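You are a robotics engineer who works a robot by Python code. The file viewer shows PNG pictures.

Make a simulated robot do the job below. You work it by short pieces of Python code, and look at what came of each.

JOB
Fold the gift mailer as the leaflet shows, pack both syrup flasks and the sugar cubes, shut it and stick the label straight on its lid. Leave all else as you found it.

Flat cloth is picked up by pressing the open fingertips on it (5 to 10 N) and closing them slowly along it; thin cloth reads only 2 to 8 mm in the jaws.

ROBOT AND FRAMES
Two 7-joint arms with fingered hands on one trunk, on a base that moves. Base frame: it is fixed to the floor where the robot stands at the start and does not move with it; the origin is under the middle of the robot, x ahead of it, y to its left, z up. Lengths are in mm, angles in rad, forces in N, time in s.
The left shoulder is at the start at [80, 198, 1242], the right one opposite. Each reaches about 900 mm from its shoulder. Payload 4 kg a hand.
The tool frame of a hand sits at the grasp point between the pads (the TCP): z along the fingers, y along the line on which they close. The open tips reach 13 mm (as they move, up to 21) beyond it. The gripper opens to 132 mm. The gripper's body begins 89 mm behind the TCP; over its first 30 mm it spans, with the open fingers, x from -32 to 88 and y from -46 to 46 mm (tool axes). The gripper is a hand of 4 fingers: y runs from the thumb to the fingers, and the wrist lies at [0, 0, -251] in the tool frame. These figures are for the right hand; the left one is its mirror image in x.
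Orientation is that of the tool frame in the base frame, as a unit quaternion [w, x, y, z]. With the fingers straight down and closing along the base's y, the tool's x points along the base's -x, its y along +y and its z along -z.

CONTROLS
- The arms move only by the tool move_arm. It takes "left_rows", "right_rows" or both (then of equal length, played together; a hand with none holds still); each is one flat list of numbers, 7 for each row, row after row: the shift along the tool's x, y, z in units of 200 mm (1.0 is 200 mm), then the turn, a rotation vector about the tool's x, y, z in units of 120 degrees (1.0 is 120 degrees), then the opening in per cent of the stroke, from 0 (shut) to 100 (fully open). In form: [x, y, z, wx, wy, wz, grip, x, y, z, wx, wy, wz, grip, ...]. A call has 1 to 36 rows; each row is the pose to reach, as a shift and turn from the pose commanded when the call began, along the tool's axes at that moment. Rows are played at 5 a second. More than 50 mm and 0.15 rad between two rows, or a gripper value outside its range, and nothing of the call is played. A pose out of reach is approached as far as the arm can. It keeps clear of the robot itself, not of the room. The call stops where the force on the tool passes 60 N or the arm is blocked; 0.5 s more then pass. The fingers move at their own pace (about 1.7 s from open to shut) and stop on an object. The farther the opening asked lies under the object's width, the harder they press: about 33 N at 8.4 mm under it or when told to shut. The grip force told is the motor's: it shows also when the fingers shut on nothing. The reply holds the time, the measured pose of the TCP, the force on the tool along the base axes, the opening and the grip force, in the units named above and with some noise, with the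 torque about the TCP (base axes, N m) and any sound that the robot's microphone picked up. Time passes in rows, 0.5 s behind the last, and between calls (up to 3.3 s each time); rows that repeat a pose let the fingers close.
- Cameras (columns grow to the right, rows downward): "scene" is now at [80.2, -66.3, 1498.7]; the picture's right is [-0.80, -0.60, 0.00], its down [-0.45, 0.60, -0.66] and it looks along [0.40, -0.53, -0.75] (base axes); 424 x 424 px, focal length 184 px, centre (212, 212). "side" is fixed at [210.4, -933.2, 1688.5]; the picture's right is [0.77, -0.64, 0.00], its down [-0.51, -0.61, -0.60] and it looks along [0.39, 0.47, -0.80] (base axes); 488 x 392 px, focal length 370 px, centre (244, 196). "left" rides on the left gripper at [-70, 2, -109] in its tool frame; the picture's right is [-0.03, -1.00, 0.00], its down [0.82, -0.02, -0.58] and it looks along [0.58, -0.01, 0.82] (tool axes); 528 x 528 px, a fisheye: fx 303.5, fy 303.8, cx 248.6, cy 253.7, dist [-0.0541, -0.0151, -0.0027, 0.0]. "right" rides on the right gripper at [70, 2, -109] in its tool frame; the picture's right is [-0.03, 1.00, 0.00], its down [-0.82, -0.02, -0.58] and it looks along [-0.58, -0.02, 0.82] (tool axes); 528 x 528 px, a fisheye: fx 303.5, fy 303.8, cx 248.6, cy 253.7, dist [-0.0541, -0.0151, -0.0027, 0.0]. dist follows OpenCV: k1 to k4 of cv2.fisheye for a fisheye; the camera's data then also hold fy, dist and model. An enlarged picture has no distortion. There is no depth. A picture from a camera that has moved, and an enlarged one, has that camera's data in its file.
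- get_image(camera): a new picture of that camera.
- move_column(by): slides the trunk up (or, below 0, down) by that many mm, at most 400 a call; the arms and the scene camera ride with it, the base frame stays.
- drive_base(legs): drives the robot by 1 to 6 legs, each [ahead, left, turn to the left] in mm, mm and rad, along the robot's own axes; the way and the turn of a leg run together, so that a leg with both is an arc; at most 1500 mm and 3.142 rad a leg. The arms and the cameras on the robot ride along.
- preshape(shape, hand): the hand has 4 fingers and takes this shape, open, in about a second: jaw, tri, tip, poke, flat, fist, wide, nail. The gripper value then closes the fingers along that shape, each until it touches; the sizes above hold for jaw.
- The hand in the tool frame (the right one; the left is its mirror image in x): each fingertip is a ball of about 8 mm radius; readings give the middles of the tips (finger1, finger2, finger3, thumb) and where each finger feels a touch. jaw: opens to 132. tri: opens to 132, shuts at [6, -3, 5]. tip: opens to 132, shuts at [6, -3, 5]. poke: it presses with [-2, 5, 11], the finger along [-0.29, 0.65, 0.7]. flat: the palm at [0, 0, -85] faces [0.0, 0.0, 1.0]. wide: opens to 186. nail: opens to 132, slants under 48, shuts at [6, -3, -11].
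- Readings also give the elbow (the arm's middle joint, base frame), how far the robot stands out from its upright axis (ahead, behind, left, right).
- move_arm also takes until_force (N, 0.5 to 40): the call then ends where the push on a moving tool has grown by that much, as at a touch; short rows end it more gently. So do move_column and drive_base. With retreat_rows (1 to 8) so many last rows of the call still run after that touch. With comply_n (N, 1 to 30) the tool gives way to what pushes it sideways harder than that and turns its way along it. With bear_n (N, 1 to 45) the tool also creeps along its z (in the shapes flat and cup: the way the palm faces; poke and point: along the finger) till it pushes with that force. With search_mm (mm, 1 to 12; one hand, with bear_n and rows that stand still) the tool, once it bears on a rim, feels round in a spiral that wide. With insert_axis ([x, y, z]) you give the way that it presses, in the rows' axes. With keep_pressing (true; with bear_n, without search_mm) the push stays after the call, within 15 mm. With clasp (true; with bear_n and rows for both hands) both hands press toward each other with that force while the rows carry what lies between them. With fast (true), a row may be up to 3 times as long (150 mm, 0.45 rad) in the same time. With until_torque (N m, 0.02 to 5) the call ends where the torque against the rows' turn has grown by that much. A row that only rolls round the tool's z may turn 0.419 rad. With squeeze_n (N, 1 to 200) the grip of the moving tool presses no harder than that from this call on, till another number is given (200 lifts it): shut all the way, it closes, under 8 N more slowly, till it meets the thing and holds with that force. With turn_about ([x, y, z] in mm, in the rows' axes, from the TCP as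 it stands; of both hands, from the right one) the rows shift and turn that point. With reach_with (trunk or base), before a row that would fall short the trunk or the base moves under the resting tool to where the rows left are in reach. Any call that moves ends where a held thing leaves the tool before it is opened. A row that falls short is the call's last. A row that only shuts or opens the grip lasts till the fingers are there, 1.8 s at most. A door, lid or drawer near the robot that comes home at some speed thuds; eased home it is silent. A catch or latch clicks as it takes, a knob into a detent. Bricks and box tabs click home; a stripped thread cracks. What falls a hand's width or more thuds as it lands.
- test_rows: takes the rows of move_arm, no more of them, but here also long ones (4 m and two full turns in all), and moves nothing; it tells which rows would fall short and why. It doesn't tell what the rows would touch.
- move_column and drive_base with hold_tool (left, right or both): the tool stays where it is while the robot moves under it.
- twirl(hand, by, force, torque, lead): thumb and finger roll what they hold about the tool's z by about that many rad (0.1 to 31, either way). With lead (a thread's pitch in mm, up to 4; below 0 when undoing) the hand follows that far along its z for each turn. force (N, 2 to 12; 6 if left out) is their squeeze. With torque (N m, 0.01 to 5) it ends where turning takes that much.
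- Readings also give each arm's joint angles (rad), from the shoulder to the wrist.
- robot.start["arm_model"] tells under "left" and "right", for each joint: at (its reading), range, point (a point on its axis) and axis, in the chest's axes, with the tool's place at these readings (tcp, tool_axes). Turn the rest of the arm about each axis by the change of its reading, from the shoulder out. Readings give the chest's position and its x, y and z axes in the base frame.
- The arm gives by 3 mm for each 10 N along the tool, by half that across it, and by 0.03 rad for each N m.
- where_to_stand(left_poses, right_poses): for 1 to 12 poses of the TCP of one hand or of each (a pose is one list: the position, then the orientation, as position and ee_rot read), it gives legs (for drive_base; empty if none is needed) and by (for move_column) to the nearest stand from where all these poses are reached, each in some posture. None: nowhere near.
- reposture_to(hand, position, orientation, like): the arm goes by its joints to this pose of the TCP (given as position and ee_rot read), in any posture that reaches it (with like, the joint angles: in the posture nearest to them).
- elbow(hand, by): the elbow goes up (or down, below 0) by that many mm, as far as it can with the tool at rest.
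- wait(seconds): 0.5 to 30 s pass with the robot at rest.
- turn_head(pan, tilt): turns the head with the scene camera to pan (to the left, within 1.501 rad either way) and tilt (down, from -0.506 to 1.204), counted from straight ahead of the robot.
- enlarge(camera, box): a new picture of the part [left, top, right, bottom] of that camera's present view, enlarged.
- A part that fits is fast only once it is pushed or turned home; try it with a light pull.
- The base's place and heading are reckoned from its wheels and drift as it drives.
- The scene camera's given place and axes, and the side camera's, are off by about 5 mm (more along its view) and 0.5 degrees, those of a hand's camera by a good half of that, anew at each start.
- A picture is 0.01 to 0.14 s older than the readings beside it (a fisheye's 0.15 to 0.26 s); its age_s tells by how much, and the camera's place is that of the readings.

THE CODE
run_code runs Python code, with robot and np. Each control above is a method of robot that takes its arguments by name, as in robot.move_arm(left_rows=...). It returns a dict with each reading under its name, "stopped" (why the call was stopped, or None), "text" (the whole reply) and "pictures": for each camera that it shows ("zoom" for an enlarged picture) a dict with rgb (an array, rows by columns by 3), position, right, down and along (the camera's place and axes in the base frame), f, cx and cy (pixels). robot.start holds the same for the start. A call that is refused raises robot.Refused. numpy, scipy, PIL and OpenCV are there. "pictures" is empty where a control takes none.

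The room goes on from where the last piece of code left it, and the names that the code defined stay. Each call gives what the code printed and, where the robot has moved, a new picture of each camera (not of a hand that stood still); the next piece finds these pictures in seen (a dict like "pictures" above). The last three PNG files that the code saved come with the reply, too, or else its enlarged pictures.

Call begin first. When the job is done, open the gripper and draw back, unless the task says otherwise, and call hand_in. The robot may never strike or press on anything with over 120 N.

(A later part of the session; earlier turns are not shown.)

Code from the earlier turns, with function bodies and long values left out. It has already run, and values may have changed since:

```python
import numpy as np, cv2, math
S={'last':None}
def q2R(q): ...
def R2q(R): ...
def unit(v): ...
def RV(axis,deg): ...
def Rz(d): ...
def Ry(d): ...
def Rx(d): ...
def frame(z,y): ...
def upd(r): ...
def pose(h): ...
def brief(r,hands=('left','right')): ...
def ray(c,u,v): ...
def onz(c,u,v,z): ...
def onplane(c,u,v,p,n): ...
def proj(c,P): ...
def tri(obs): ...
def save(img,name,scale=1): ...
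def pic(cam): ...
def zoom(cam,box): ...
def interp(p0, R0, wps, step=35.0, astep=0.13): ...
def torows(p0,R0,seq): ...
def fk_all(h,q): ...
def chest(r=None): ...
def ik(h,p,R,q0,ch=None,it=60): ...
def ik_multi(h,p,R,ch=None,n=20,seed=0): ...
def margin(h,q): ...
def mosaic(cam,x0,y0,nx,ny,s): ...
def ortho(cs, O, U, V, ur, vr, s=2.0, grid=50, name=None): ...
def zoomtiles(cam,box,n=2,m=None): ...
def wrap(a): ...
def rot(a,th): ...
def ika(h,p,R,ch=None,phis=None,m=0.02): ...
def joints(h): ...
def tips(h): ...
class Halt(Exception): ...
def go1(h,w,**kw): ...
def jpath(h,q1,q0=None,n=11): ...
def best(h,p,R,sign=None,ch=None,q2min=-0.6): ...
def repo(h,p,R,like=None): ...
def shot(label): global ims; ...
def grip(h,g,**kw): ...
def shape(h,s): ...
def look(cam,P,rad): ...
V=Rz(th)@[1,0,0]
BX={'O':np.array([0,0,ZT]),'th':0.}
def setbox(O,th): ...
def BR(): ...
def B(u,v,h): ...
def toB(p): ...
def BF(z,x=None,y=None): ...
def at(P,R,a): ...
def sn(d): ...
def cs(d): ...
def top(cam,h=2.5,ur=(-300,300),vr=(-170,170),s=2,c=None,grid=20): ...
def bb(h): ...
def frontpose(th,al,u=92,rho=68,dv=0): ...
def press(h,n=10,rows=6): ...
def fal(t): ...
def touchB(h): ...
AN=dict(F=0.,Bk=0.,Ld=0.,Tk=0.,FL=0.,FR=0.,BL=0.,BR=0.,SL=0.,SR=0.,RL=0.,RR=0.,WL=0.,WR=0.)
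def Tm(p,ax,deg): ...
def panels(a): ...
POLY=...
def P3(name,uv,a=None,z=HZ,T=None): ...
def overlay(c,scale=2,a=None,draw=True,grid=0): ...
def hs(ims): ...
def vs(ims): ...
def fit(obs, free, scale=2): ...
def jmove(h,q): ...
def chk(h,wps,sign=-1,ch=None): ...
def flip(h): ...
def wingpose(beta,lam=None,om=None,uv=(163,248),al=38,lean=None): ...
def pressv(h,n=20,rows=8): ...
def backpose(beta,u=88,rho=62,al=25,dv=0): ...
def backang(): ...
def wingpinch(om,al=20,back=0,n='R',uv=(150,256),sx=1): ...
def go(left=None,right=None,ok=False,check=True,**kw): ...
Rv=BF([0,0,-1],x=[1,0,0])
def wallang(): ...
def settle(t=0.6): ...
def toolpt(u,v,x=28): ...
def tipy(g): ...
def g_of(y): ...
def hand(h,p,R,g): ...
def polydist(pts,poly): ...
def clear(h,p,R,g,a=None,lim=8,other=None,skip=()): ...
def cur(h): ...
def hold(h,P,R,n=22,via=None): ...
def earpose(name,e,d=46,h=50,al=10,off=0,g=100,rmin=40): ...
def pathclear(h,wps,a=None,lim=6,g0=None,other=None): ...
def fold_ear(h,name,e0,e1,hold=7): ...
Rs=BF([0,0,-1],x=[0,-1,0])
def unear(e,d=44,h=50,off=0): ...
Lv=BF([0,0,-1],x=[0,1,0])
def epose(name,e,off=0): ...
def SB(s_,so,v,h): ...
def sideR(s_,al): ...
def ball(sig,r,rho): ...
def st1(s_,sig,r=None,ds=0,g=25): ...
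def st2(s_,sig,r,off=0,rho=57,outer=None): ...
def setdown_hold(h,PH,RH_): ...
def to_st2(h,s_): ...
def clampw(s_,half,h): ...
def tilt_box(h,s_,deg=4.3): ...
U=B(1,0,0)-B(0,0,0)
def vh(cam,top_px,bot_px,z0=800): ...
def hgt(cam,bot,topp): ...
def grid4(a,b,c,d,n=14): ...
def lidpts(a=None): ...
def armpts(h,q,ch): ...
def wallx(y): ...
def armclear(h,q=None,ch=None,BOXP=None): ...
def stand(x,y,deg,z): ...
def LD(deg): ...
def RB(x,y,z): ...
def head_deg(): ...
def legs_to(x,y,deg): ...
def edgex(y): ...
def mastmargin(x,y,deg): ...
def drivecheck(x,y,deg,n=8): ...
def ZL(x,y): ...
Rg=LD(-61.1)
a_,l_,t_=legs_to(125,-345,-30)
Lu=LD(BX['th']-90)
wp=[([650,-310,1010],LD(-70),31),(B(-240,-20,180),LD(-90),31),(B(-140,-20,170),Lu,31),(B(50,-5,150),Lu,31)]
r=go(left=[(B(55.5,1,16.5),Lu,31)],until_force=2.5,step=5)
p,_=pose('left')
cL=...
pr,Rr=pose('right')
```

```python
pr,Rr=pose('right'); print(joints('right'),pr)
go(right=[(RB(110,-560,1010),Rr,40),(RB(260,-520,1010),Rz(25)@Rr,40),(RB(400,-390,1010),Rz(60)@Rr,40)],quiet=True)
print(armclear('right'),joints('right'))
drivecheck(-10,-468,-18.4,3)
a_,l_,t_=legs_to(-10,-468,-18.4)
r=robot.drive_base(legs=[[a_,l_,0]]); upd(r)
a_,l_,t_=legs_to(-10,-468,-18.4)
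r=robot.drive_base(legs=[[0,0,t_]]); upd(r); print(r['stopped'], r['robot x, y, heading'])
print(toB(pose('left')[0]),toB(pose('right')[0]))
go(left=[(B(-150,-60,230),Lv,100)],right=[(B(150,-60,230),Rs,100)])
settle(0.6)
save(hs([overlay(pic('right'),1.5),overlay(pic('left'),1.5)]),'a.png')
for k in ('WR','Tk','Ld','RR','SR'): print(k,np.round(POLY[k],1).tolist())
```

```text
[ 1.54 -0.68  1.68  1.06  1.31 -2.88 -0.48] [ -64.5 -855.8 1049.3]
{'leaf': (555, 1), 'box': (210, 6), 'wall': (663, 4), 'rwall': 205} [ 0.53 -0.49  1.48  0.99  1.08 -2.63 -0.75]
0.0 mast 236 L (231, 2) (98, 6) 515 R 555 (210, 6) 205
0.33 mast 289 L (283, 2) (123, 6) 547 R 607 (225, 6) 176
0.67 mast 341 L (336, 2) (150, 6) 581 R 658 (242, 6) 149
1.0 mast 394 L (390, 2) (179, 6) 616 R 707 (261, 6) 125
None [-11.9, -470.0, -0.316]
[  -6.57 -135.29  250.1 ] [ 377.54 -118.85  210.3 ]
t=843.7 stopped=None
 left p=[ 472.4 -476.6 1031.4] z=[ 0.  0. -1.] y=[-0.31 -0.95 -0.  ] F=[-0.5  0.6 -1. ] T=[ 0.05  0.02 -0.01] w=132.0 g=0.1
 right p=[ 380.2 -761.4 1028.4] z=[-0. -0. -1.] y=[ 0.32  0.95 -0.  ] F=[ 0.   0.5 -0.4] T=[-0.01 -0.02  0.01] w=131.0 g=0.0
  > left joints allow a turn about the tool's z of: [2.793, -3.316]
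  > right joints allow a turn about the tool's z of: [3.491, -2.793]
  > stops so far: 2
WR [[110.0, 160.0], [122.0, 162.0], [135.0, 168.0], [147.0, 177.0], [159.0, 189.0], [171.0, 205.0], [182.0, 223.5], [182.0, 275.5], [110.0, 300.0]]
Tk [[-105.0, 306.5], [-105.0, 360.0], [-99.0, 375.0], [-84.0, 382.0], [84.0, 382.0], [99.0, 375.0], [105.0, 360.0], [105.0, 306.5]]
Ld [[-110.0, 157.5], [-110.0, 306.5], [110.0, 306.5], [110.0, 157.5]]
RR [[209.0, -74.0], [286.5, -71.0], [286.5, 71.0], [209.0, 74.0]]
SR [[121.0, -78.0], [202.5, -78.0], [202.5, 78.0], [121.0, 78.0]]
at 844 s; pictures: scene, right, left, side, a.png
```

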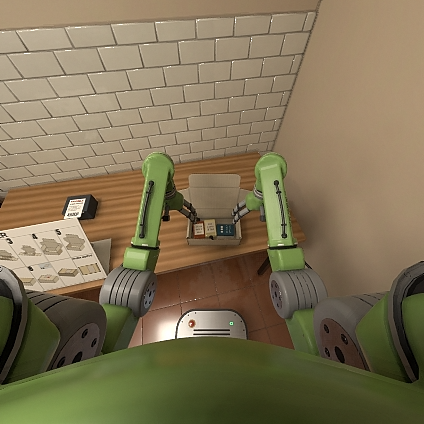

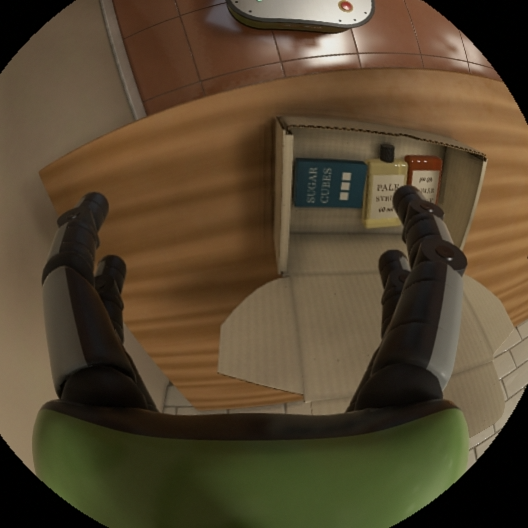

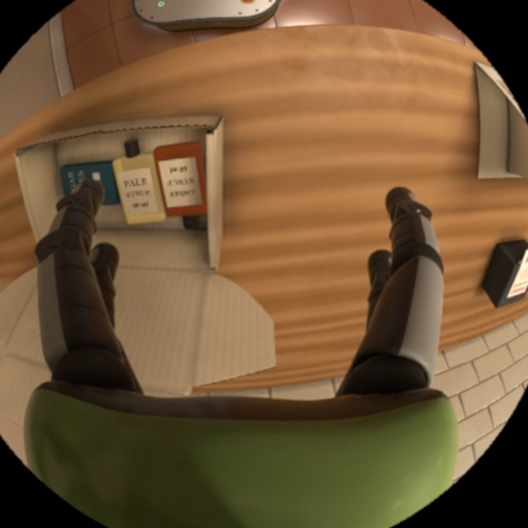

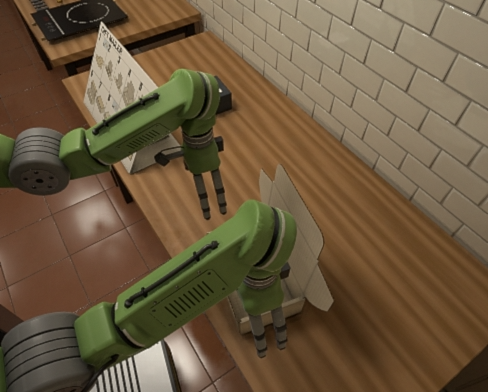

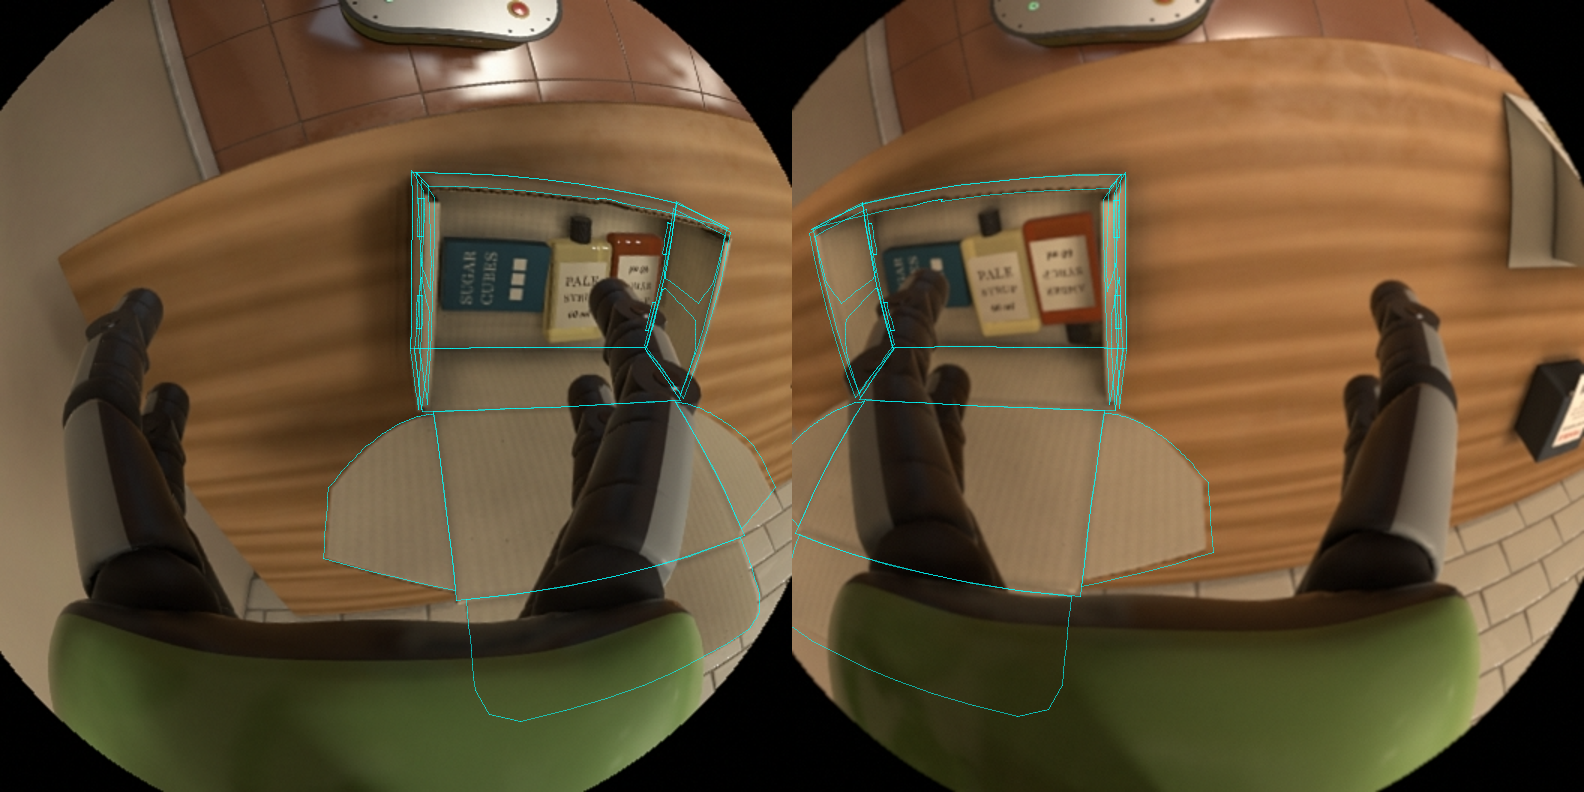

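```python
AN['WR']=0; AN['WL']=0
def wingp(s_,om,g=0,d=44,sv=254,tilt=14,up=0,a=None):
    a=dict(a or AN); n='WR' if s_>0 else 'WL'; a[n]=om; T=panels(a)
    f=lambda u,v: np.ravel(P3(n,(s_*u,v),a,1.25,T))
    P=f(110+d,sv); er=f(111+d,sv)-P; es=f(110+d,sv+1)-P
    z=-es*cs(tilt)-er*sn(tilt); x=(er*cs(tilt)-es*sn(tilt))*s_
    R=np.column_stack([x,np.cross(z,x),z])
    return (P-z*(5+up),R,g)
for s_,h in ((1,'right'),(-1,'left')):
    print(h,toB(wingp(s_,0)[0]),toB(wingp(s_,90)[0]))
    for om in (0,40,80,100,115):
        a=dict(AN); a['WR' if s_>0 else 'WL']=om
        w=wingp(s_,om); q=best(h,w[0],w[1],sign=-1)
        print(om,clear(h,w[0],w[1],0,a,lim=8),None if q is None else np.round(q,2))
    w=wingp(s_,0,30,up=70); print(clear(h,w[0],w[1],30,lim=8),best(h,w[0],w[1],sign=-1))
print(chest()[0])
```

```text
right [155.21  86.04 183.35] [110.    40.9  185.72]
0 WR:tip+ -2(in) [ 0.06  0.43  0.71  0.67  1.15 -2.38 -2.22]
40 WR:tip+ -2(in) [ 0.02  0.21  0.64  1.18  1.16 -2.46 -1.42]
80 WR:tip+ -2(in) [-0.12  0.12  0.62  1.35  0.96 -2.44 -0.67]
100 WR:tip+ -2(in) [-0.21  0.03  0.85  1.14  0.78 -2.34 -0.35]
115 WR:tip- -2(out) [-0.26  0.12  0.75  1.15  0.76 -2.41 -0.02]
 [ 0.09  0.46  0.94  0.48  1.27 -2.53 -2.12]
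left [-155.21   86.04  183.35] [-110.     40.9   185.72]
0 WL:tip- -2(out) [ 0.01  0.44  0.7   0.67  1.14 -2.36 -2.2 ]
40 WL:tip+ -2(in) [-0.04  0.22  0.63  1.18  1.14 -2.45 -1.38]
80 WL:tip+ -2(in) [-0.19  0.03  0.86  1.14  0.86 -2.31 -0.71]
100 WL:tip- -2(out) [-0.27  0.08  0.81  1.14  0.78 -2.35 -0.3 ]
115 WL:tip+ -2(in) [-0.32  0.18  0.69  1.16  0.77 -2.42  0.04]
 [ 0.04  0.46  0.94  0.48  1.25 -2.51 -2.1 ]
[  -9.4 -463.6 1377.7]
at 844 s; pictures: none, as the robot has not moved
```

```python
w0=wingp(1,0,30,up=80)
wp=[(B(185,-30,265),w0[1],30),w0]
print(pathclear('right',wp,g0=100))
go(right=wp,quiet=True)
settle(0.5); c1=pic('right')
r=go(right=[wingp(1,0,30,up=0)],until_force=2.5,step=10)
settle(0.5)
save(hs([overlay(c1,1.5),overlay(pic('right'),1.5)]),'a.png')
```

```text
None
t=852.4 stopped=None
 right p=[ 514.4 -813.7  984.2] z=[ 0.03  0.25 -0.97] y=[-0.95  0.31  0.05] F=[ 0.3 -0.9  0. ] T=[-0.04  0.    0.  ] w=38.0 g=0.0
  > right joints allow a turn about the tool's z of: [5.411, -0.873]
  > stops so far: 2
at 853 s; pictures: scene, right, side, a.png
```

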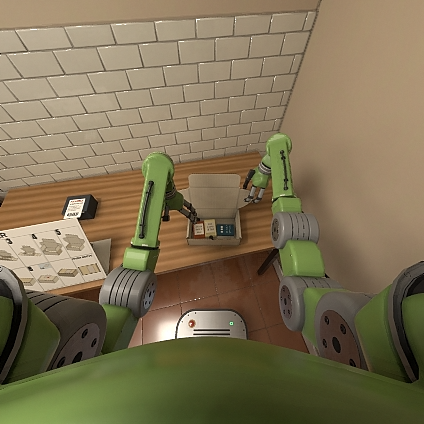

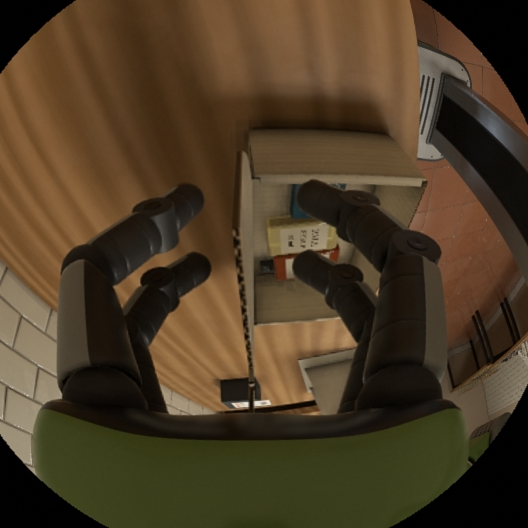

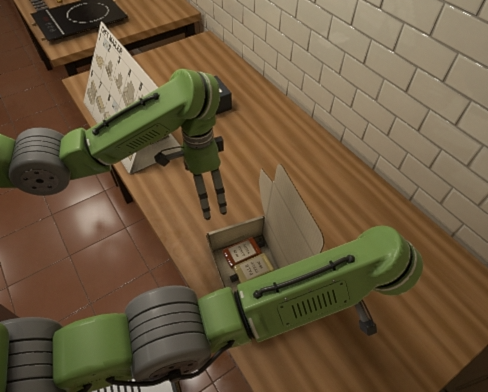

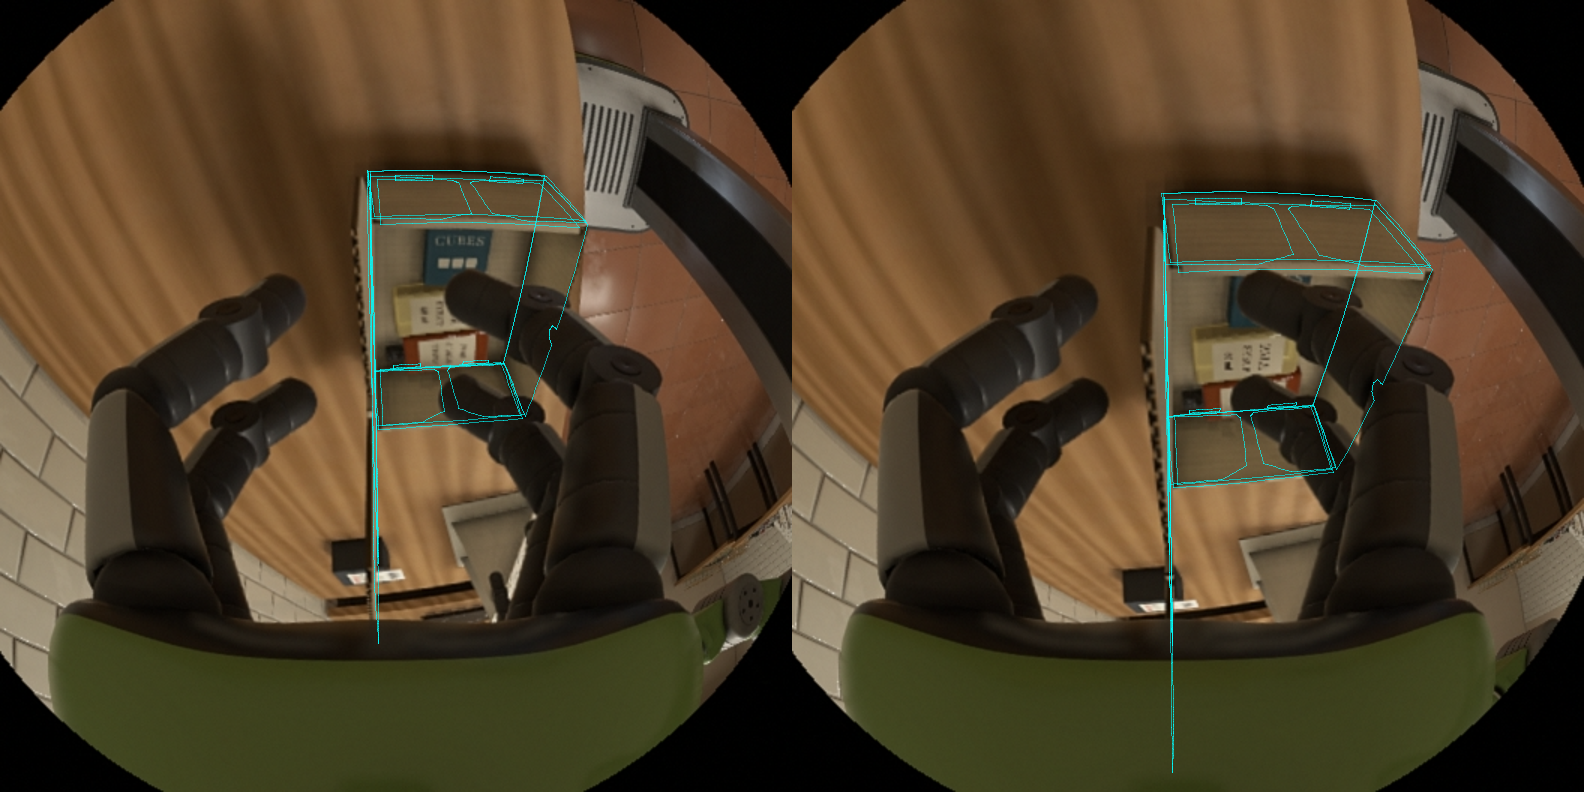

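```python
setbox(B(-2,0,0),BX['th'])
w=wingp(1,-2,30)
go(right=[w,(w[0],w[1],15),(w[0],w[1],0),(w[0],w[1],0),(w[0],w[1],0),(w[0],w[1],0)],squeeze_n=25)
r=go(right=[wingp(1,om) for om in np.arange(4,57,4)]); 
r=go(right=[wingp(1,om) for om in np.arange(60,111,3.3)]+[wingp(1,110)]*3)
settle(0.5)
AN['WR']=110
save(hs([overlay(pic('right'),1.5),overlay(pic('left'),1.5)]),'a.png')
```

```text
t=856.1 stopped=None
 right p=[ 519.9 -811.6  982.1] z=[ 0.02  0.25 -0.97] y=[-0.96  0.29  0.05] F=[-0.6  0.9  0. ] T=[0.05 0.01 0.07] w=10.4 g=25.3
  > left_mean force: [-0.01, 0.03, 0.09]
  > right_mean force: [-0.03, -0.01, 0.23]
  > right_touch: [[17.9, 0.2, 1.9], [-19.4, 2.0, 1.7], [-17.9, -1.8, 2.3], [19.0, -2.2, 1.7]]
  > right joints allow a turn about the tool's z of: [5.411, -0.873]
  > stops so far: 2
t=859.3 stopped=None
 right p=[ 486.6 -778.7  984.7] z=[ 0.19  0.08 -0.98] y=[-0.28  0.96  0.02] F=[-0.8  0.2 -1.9] T=[-0.03  0.06  0.09] w=10.3 g=24.4
  > right_touch: [[18.0, -0.9, 2.2], [-19.2, 1.7, 1.9], [-18.5, -0.7, 2.3], [18.5, -3.8, 1.8]]
  > right joints allow a turn about the tool's z of: [4.538, -1.745]
  > stops so far: 2
t=863.2 stopped=None
 right p=[ 497.9 -740.2  986.3] z=[ 0.14 -0.13 -0.98] y=[ 0.62  0.78 -0.02] F=[-0.4 -0.4 -1.8] T=[0.   0.11 0.09] w=10.1 g=25.4
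  > left_mean force: [-0.26, -0.02, 0.02]
  > right_mean force: [0.33, 0.36, -2.15]
  > right_touch: [[17.8, 0.2, 2.3], [-19.4, 2.1, 2.3], [-18.4, -1.3, 1.3], [19.4, -3.9, 2.3]]
  > right joints allow a turn about the tool's z of: [3.316, -2.793]
  > stops so far: 2
at 864 s; pictures: scene, right, side, a.png
```

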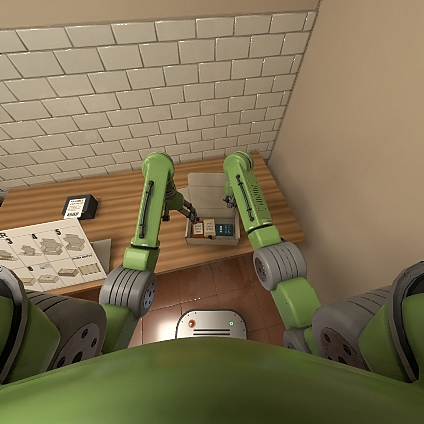

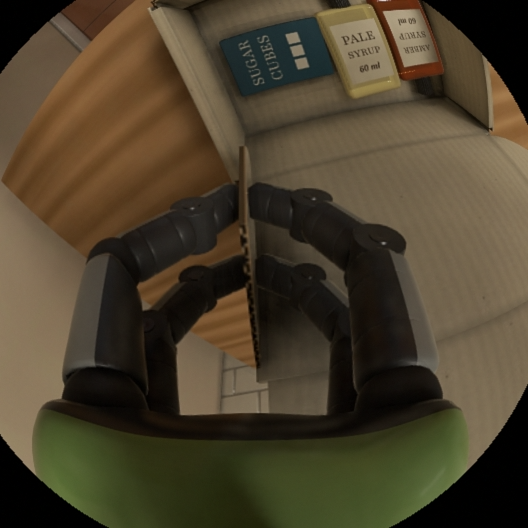

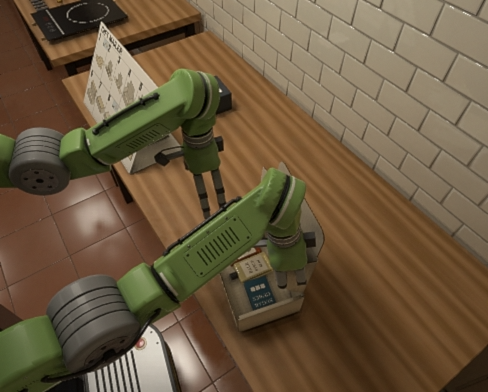

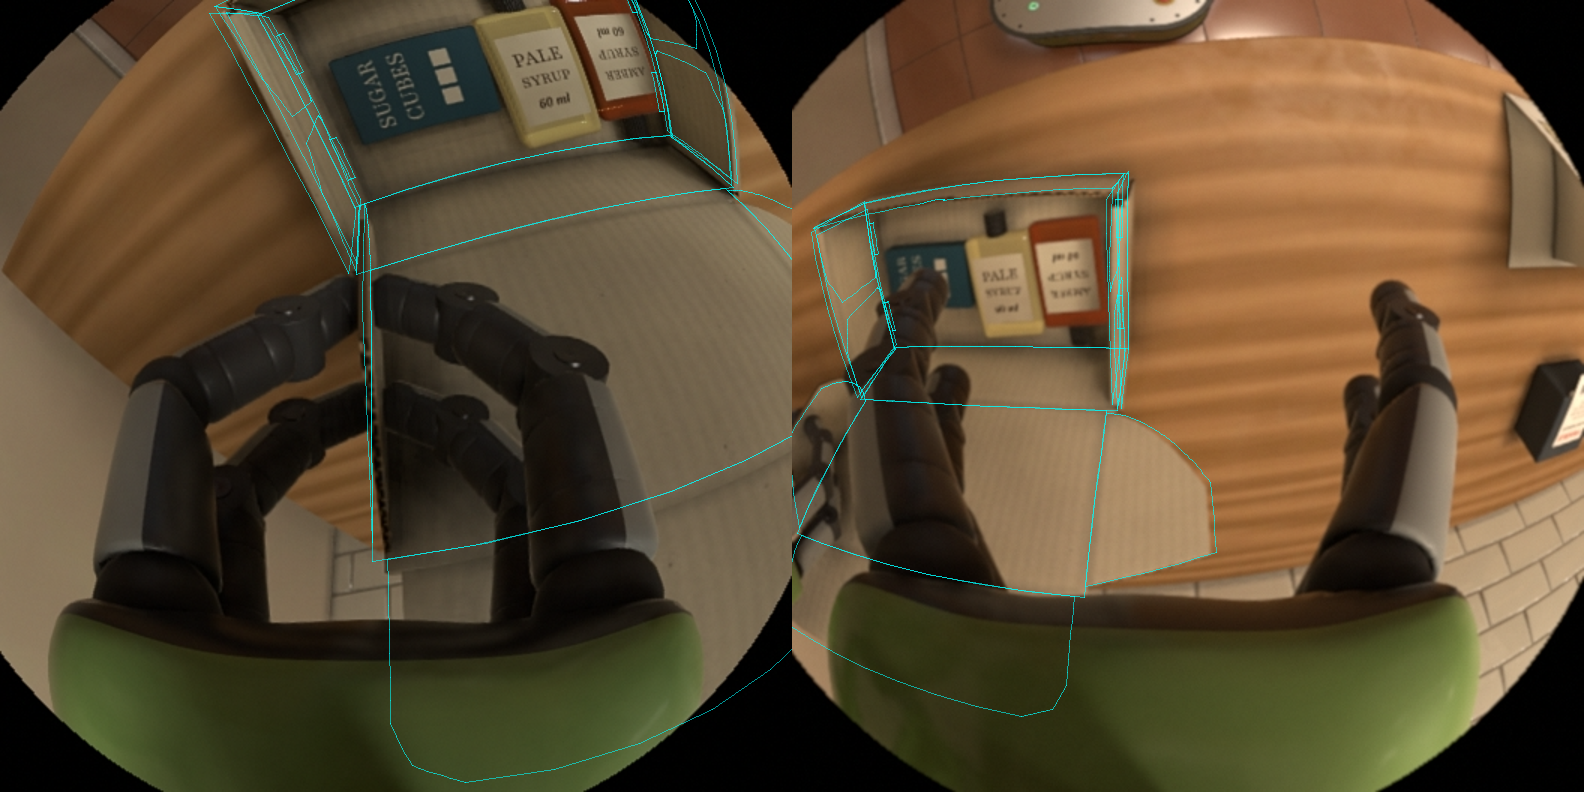

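```python
def wq(s_,om,g=0,**k):
    p,R,g=wingp(s_,om,g,**k); return (p-[0,0,2],R,g)
go(right=[wq(1,112),wq(1,114),wq(1,114)],quiet=True)
r=robot.wait(seconds=8); upd(r); print(r['right_mean force'],r['right_torque'])
go(right=[wq(1,om) for om in np.arange(111,84,-3)]+[wq(1,85,10),wq(1,85,20),wq(1,85,30),wq(1,85,30)])
settle(1.5)
AN['WR']=85
cR=pic('right'); save(overlay(cR,2),'a.png')
```

```text
[-0.11, -0.62, -1.11] [0.03, 0.0, 0.05]
t=876.2 stopped=None
 right p=[ 486.5 -758.2  982.1] z=[ 0.19 -0.04 -0.98] y=[0.23 0.97 0.  ] F=[0.5 0.7 0.2] T=[ 0.    0.   -0.02] w=40.1 g=0.0
  > left_mean force: [-0.03, -0.06, -0.06]
  > right_mean force: [-0.03, 0.16, 0.15]
  > right joints allow a turn about the tool's z of: [3.84, -2.269]
  > stops so far: 2
at 878 s; pictures: scene, right, side, a.png
```

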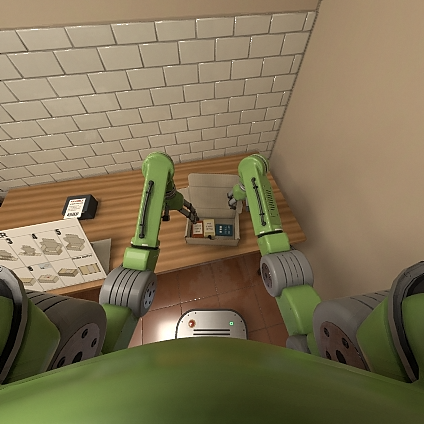

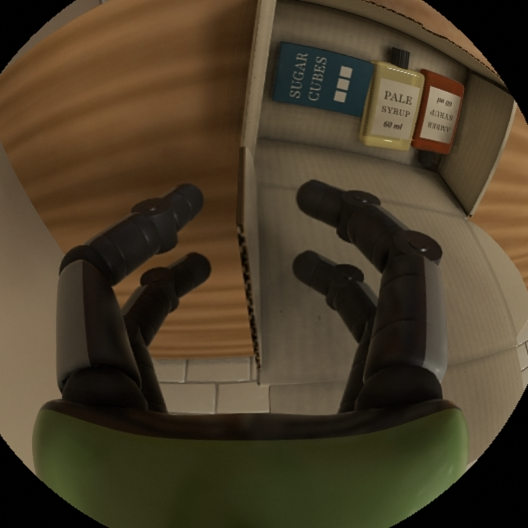

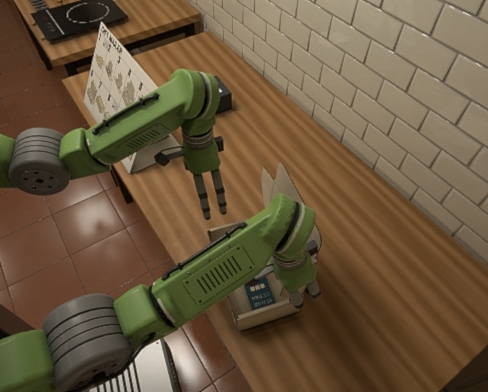

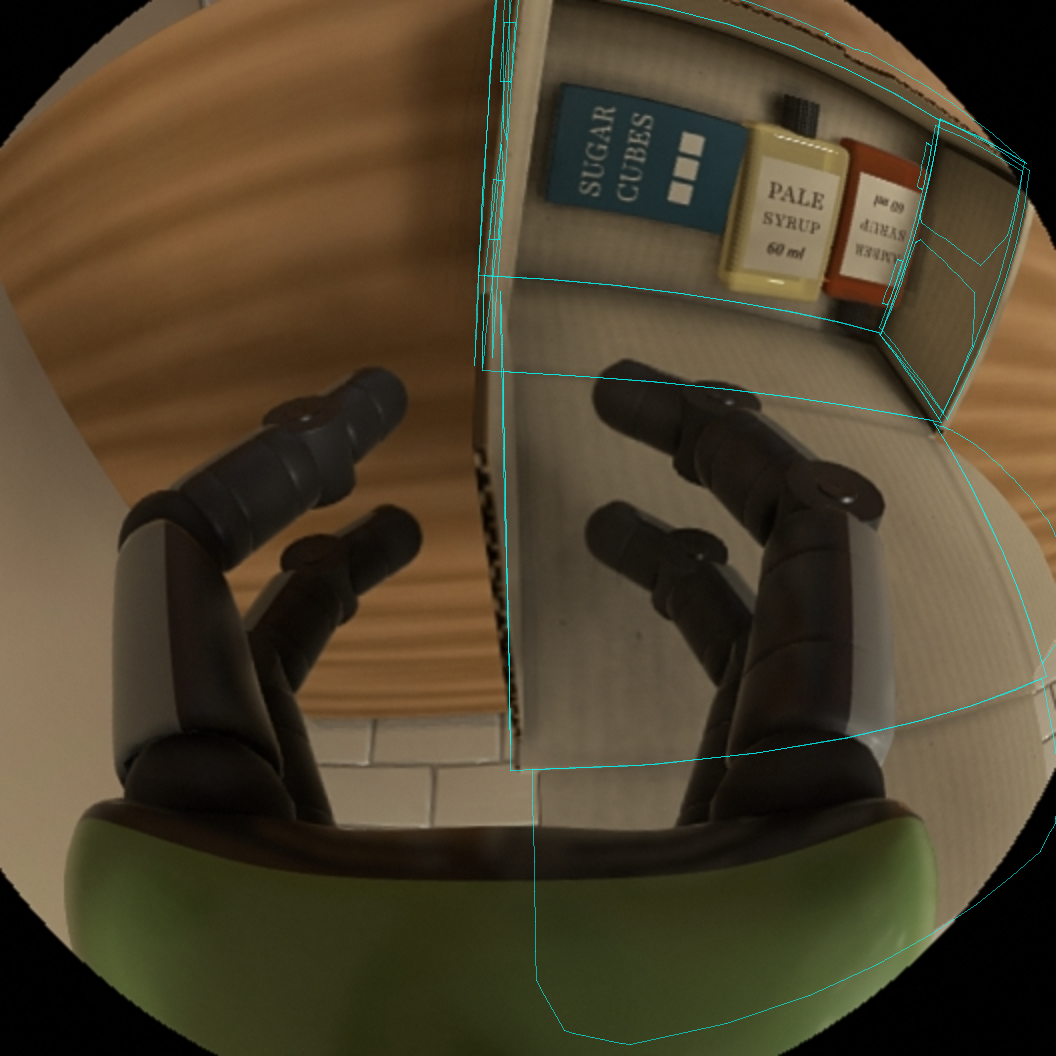

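```python
go(right=[wq(1,85,30,up=80),(B(105,-40,262),Rs,100)],quiet=True)
settle(0.7)
cR=pic('right'); save(overlay(cR,2),'a.png'); cL=pic('left'); save(overlay(cL,2),'b.png')
```

```text
at 881 s; pictures: scene, right, side, a.png, b.png
```

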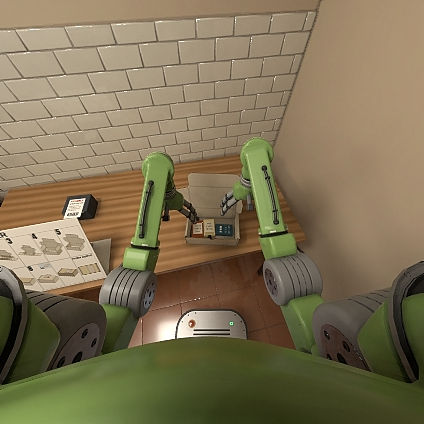

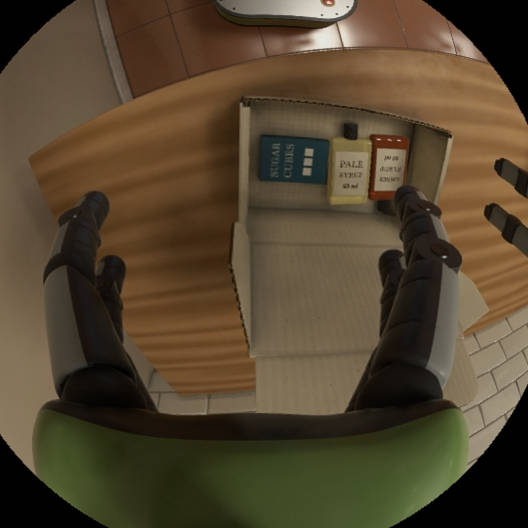

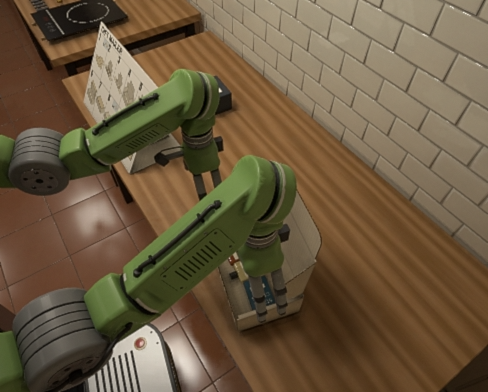

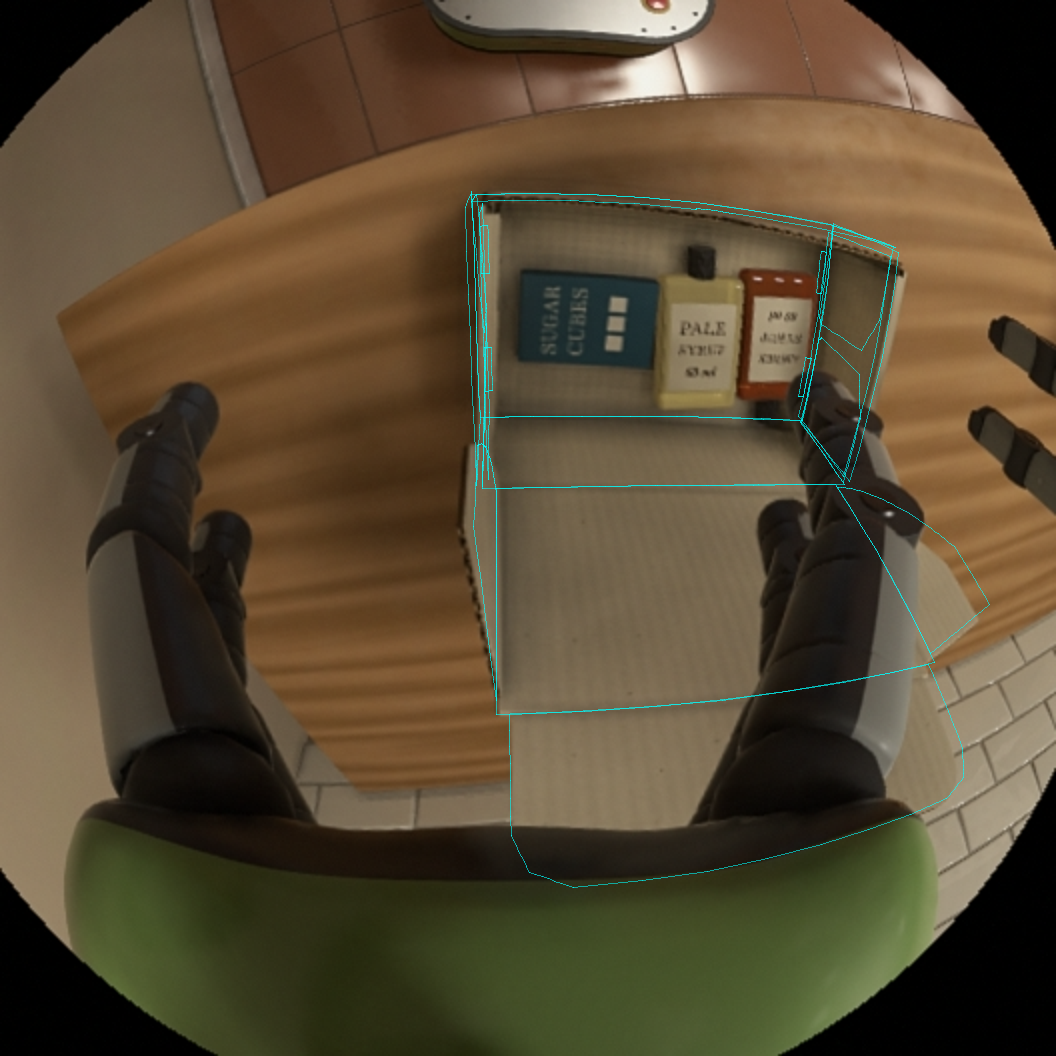

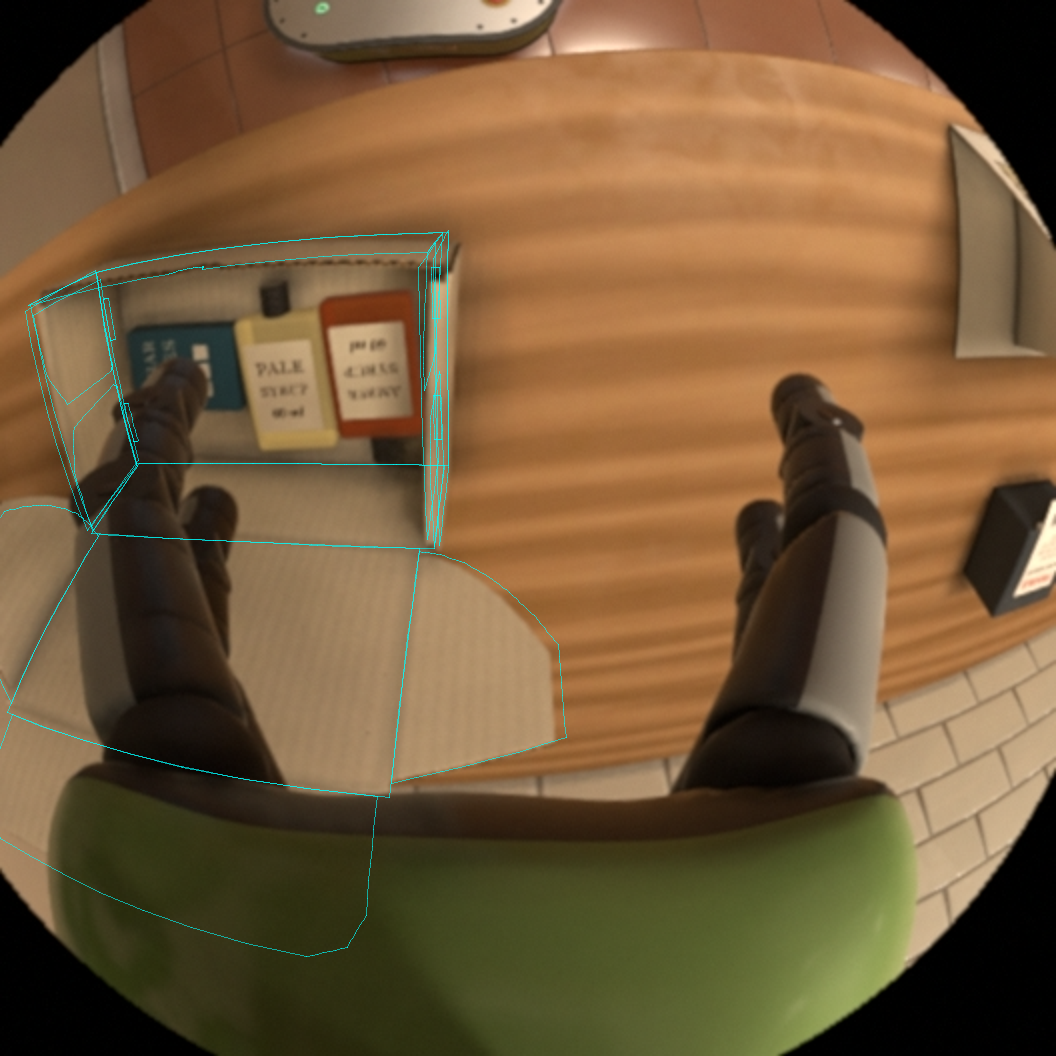

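```python
from scipy.optimize import least_squares as lsq
print(np.round(POLY['F'],1).tolist()[:4],np.round(POLY['Bk'],1).tolist())
def fit2(obs,free,prior=None):
    O0=BX['O'].copy(); th0=BX['th']; A0=dict(AN); R0=BR()
    def apply(x):
        d=dict(zip(free,x)); 
        setbox(O0+R0@np.array([d.get('u',0),d.get('v',0),0]),th0+d.get('th',0))
        for k in free:
            if k in A0: AN[k]=A0[k]+d[k]
    def res(x):
        apply(x); T=panels(AN); out=[]
        for c,nm,uv,px,*w in obs:
            P=B(*uv) if nm=='B' else np.ravel(P3(nm,uv,AN,1.25,T))
            out+=list((np.ravel(proj(c,P))[:2]*2-np.array(px))*(w[0] if w else 1))
        return np.array(out+[xi*0.15 for xi in x])
    s=lsq(res,np.zeros(len(free))); rr=res(s.x)
    print(dict(zip(free,np.round(s.x,1))),'res',np.round(rr[:-len(free)]).astype(int).tolist()); print(BX,{k:round(float(AN[k]),1) for k in ('F','Bk','Ld','Tk','WL','WR')})
    S['boxp']=lidpts()
obs=[(cR,'F',(119,-157.5),(486,196)),(cR,'F',(-119,-157.5),(902,266)),(cR,'WR',(182,223.5),(468,446)),(cR,'WR',(182,275.5),(461,527)),(cR,'Ld',(110,306.5),(500,714)),(cR,'WL',(-182,275.5),(975,617)),
(cL,'F',(-119,-157.5),(444,266),.5),(cL,'F',(119,-157.5),(44,294),.5),(cL,'WL',(-182,223.5),(550,652),.5),(cL,'WL',(-182,275.5),(556,740),.5),(cL,'WL',(-110,300),(391,786),.5)]
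fit2(obs,['u','v','th','WR','WL','Ld'])
save(overlay(cR,2)[100:900,400:1050],'a.png',1.5)
```

```text
[[-118.0, -76.5], [-118.0, -157.5], [-10.0, -157.5], [-7.0, -150.0]] [[-118.0, 76.5], [-118.0, 157.5], [118.0, 157.5], [118.0, 76.5]]
{'u': np.float64(-3.7), 'v': np.float64(2.9), 'th': np.float64(-2.7), 'WR': np.float64(-5.8), 'WL': np.float64(1.5), 'Ld': np.float64(-0.7)} res [-1, 0, 2, -3, -1, -2, 0, 1, -4, -1, 6, 1, 1, 3, -5, 3, 3, 3, 3, 5, 1, 4]
{'O': array([ 487.99, -633.41,  800.  ]), 'th': np.float64(-21.06231175411223)} {'F': 87.0, 'Bk': 87.0, 'Ld': -0.7, 'Tk': 0.0, 'WL': 1.5, 'WR': 79.2}
at 881 s; pictures: a.png
```

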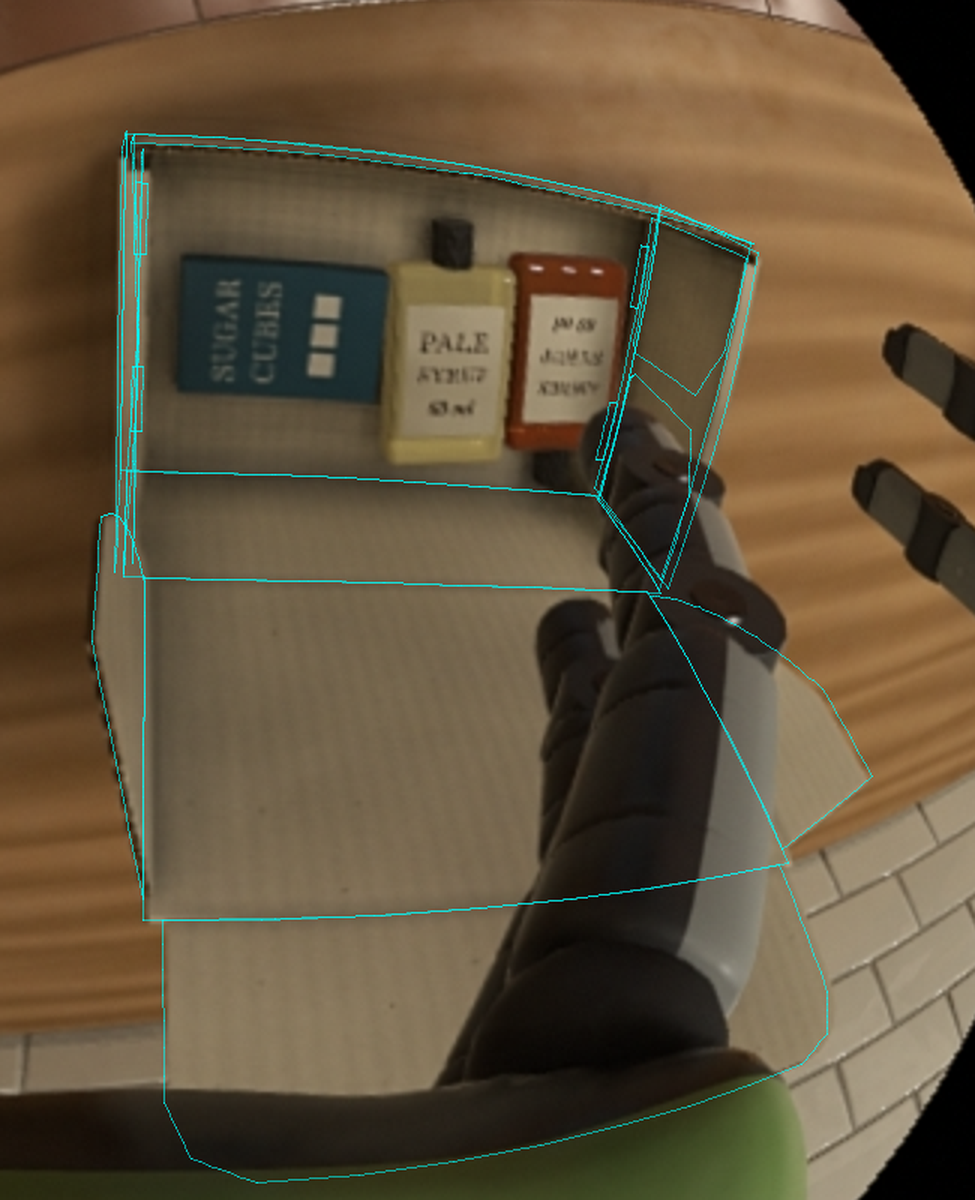

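```python
def upR():
    global Rv,Rs,Lv,U,V
    U=B(1,0,0)-B(0,0,0); V=B(0,1,0)-B(0,0,0); D=np.array([0,0,-1.])
    Rv=np.column_stack([U,np.cross(D,U),D]); Rs=np.column_stack([-V,np.cross(D,-V),D]); Lv=np.column_stack([V,np.cross(D,V),D])
upR()
w0=wingp(-1,1,30,up=80)
wp=[(B(-185,-30,265),w0[1],30),w0]
print(pathclear('left',wp,g0=100))
go(left=wp,right=[(B(140,-50,262),Rs,100)],quiet=True)
r=go(left=[wingp(-1,1,30,up=0)],until_force=2.5,step=10)
settle(0.5)
save(hs([overlay(pic('left'),1.5),overlay(pic('right'),1.5)]),'a.png')
```

```text
None
t=888.0 stopped=None
 left p=[ 624.3 -521.4  984. ] z=[-0.13 -0.21 -0.97] y=[-0.94  0.34  0.06] F=[ 0.2 -0.4 -0.1] T=[ 0.03 -0.02  0.  ] w=39.7 g=0.1
  > left joints allow a turn about the tool's z of: [0.873, -5.411]
  > stops so far: 2
at 889 s; pictures: scene, right, left, side, a.png
```

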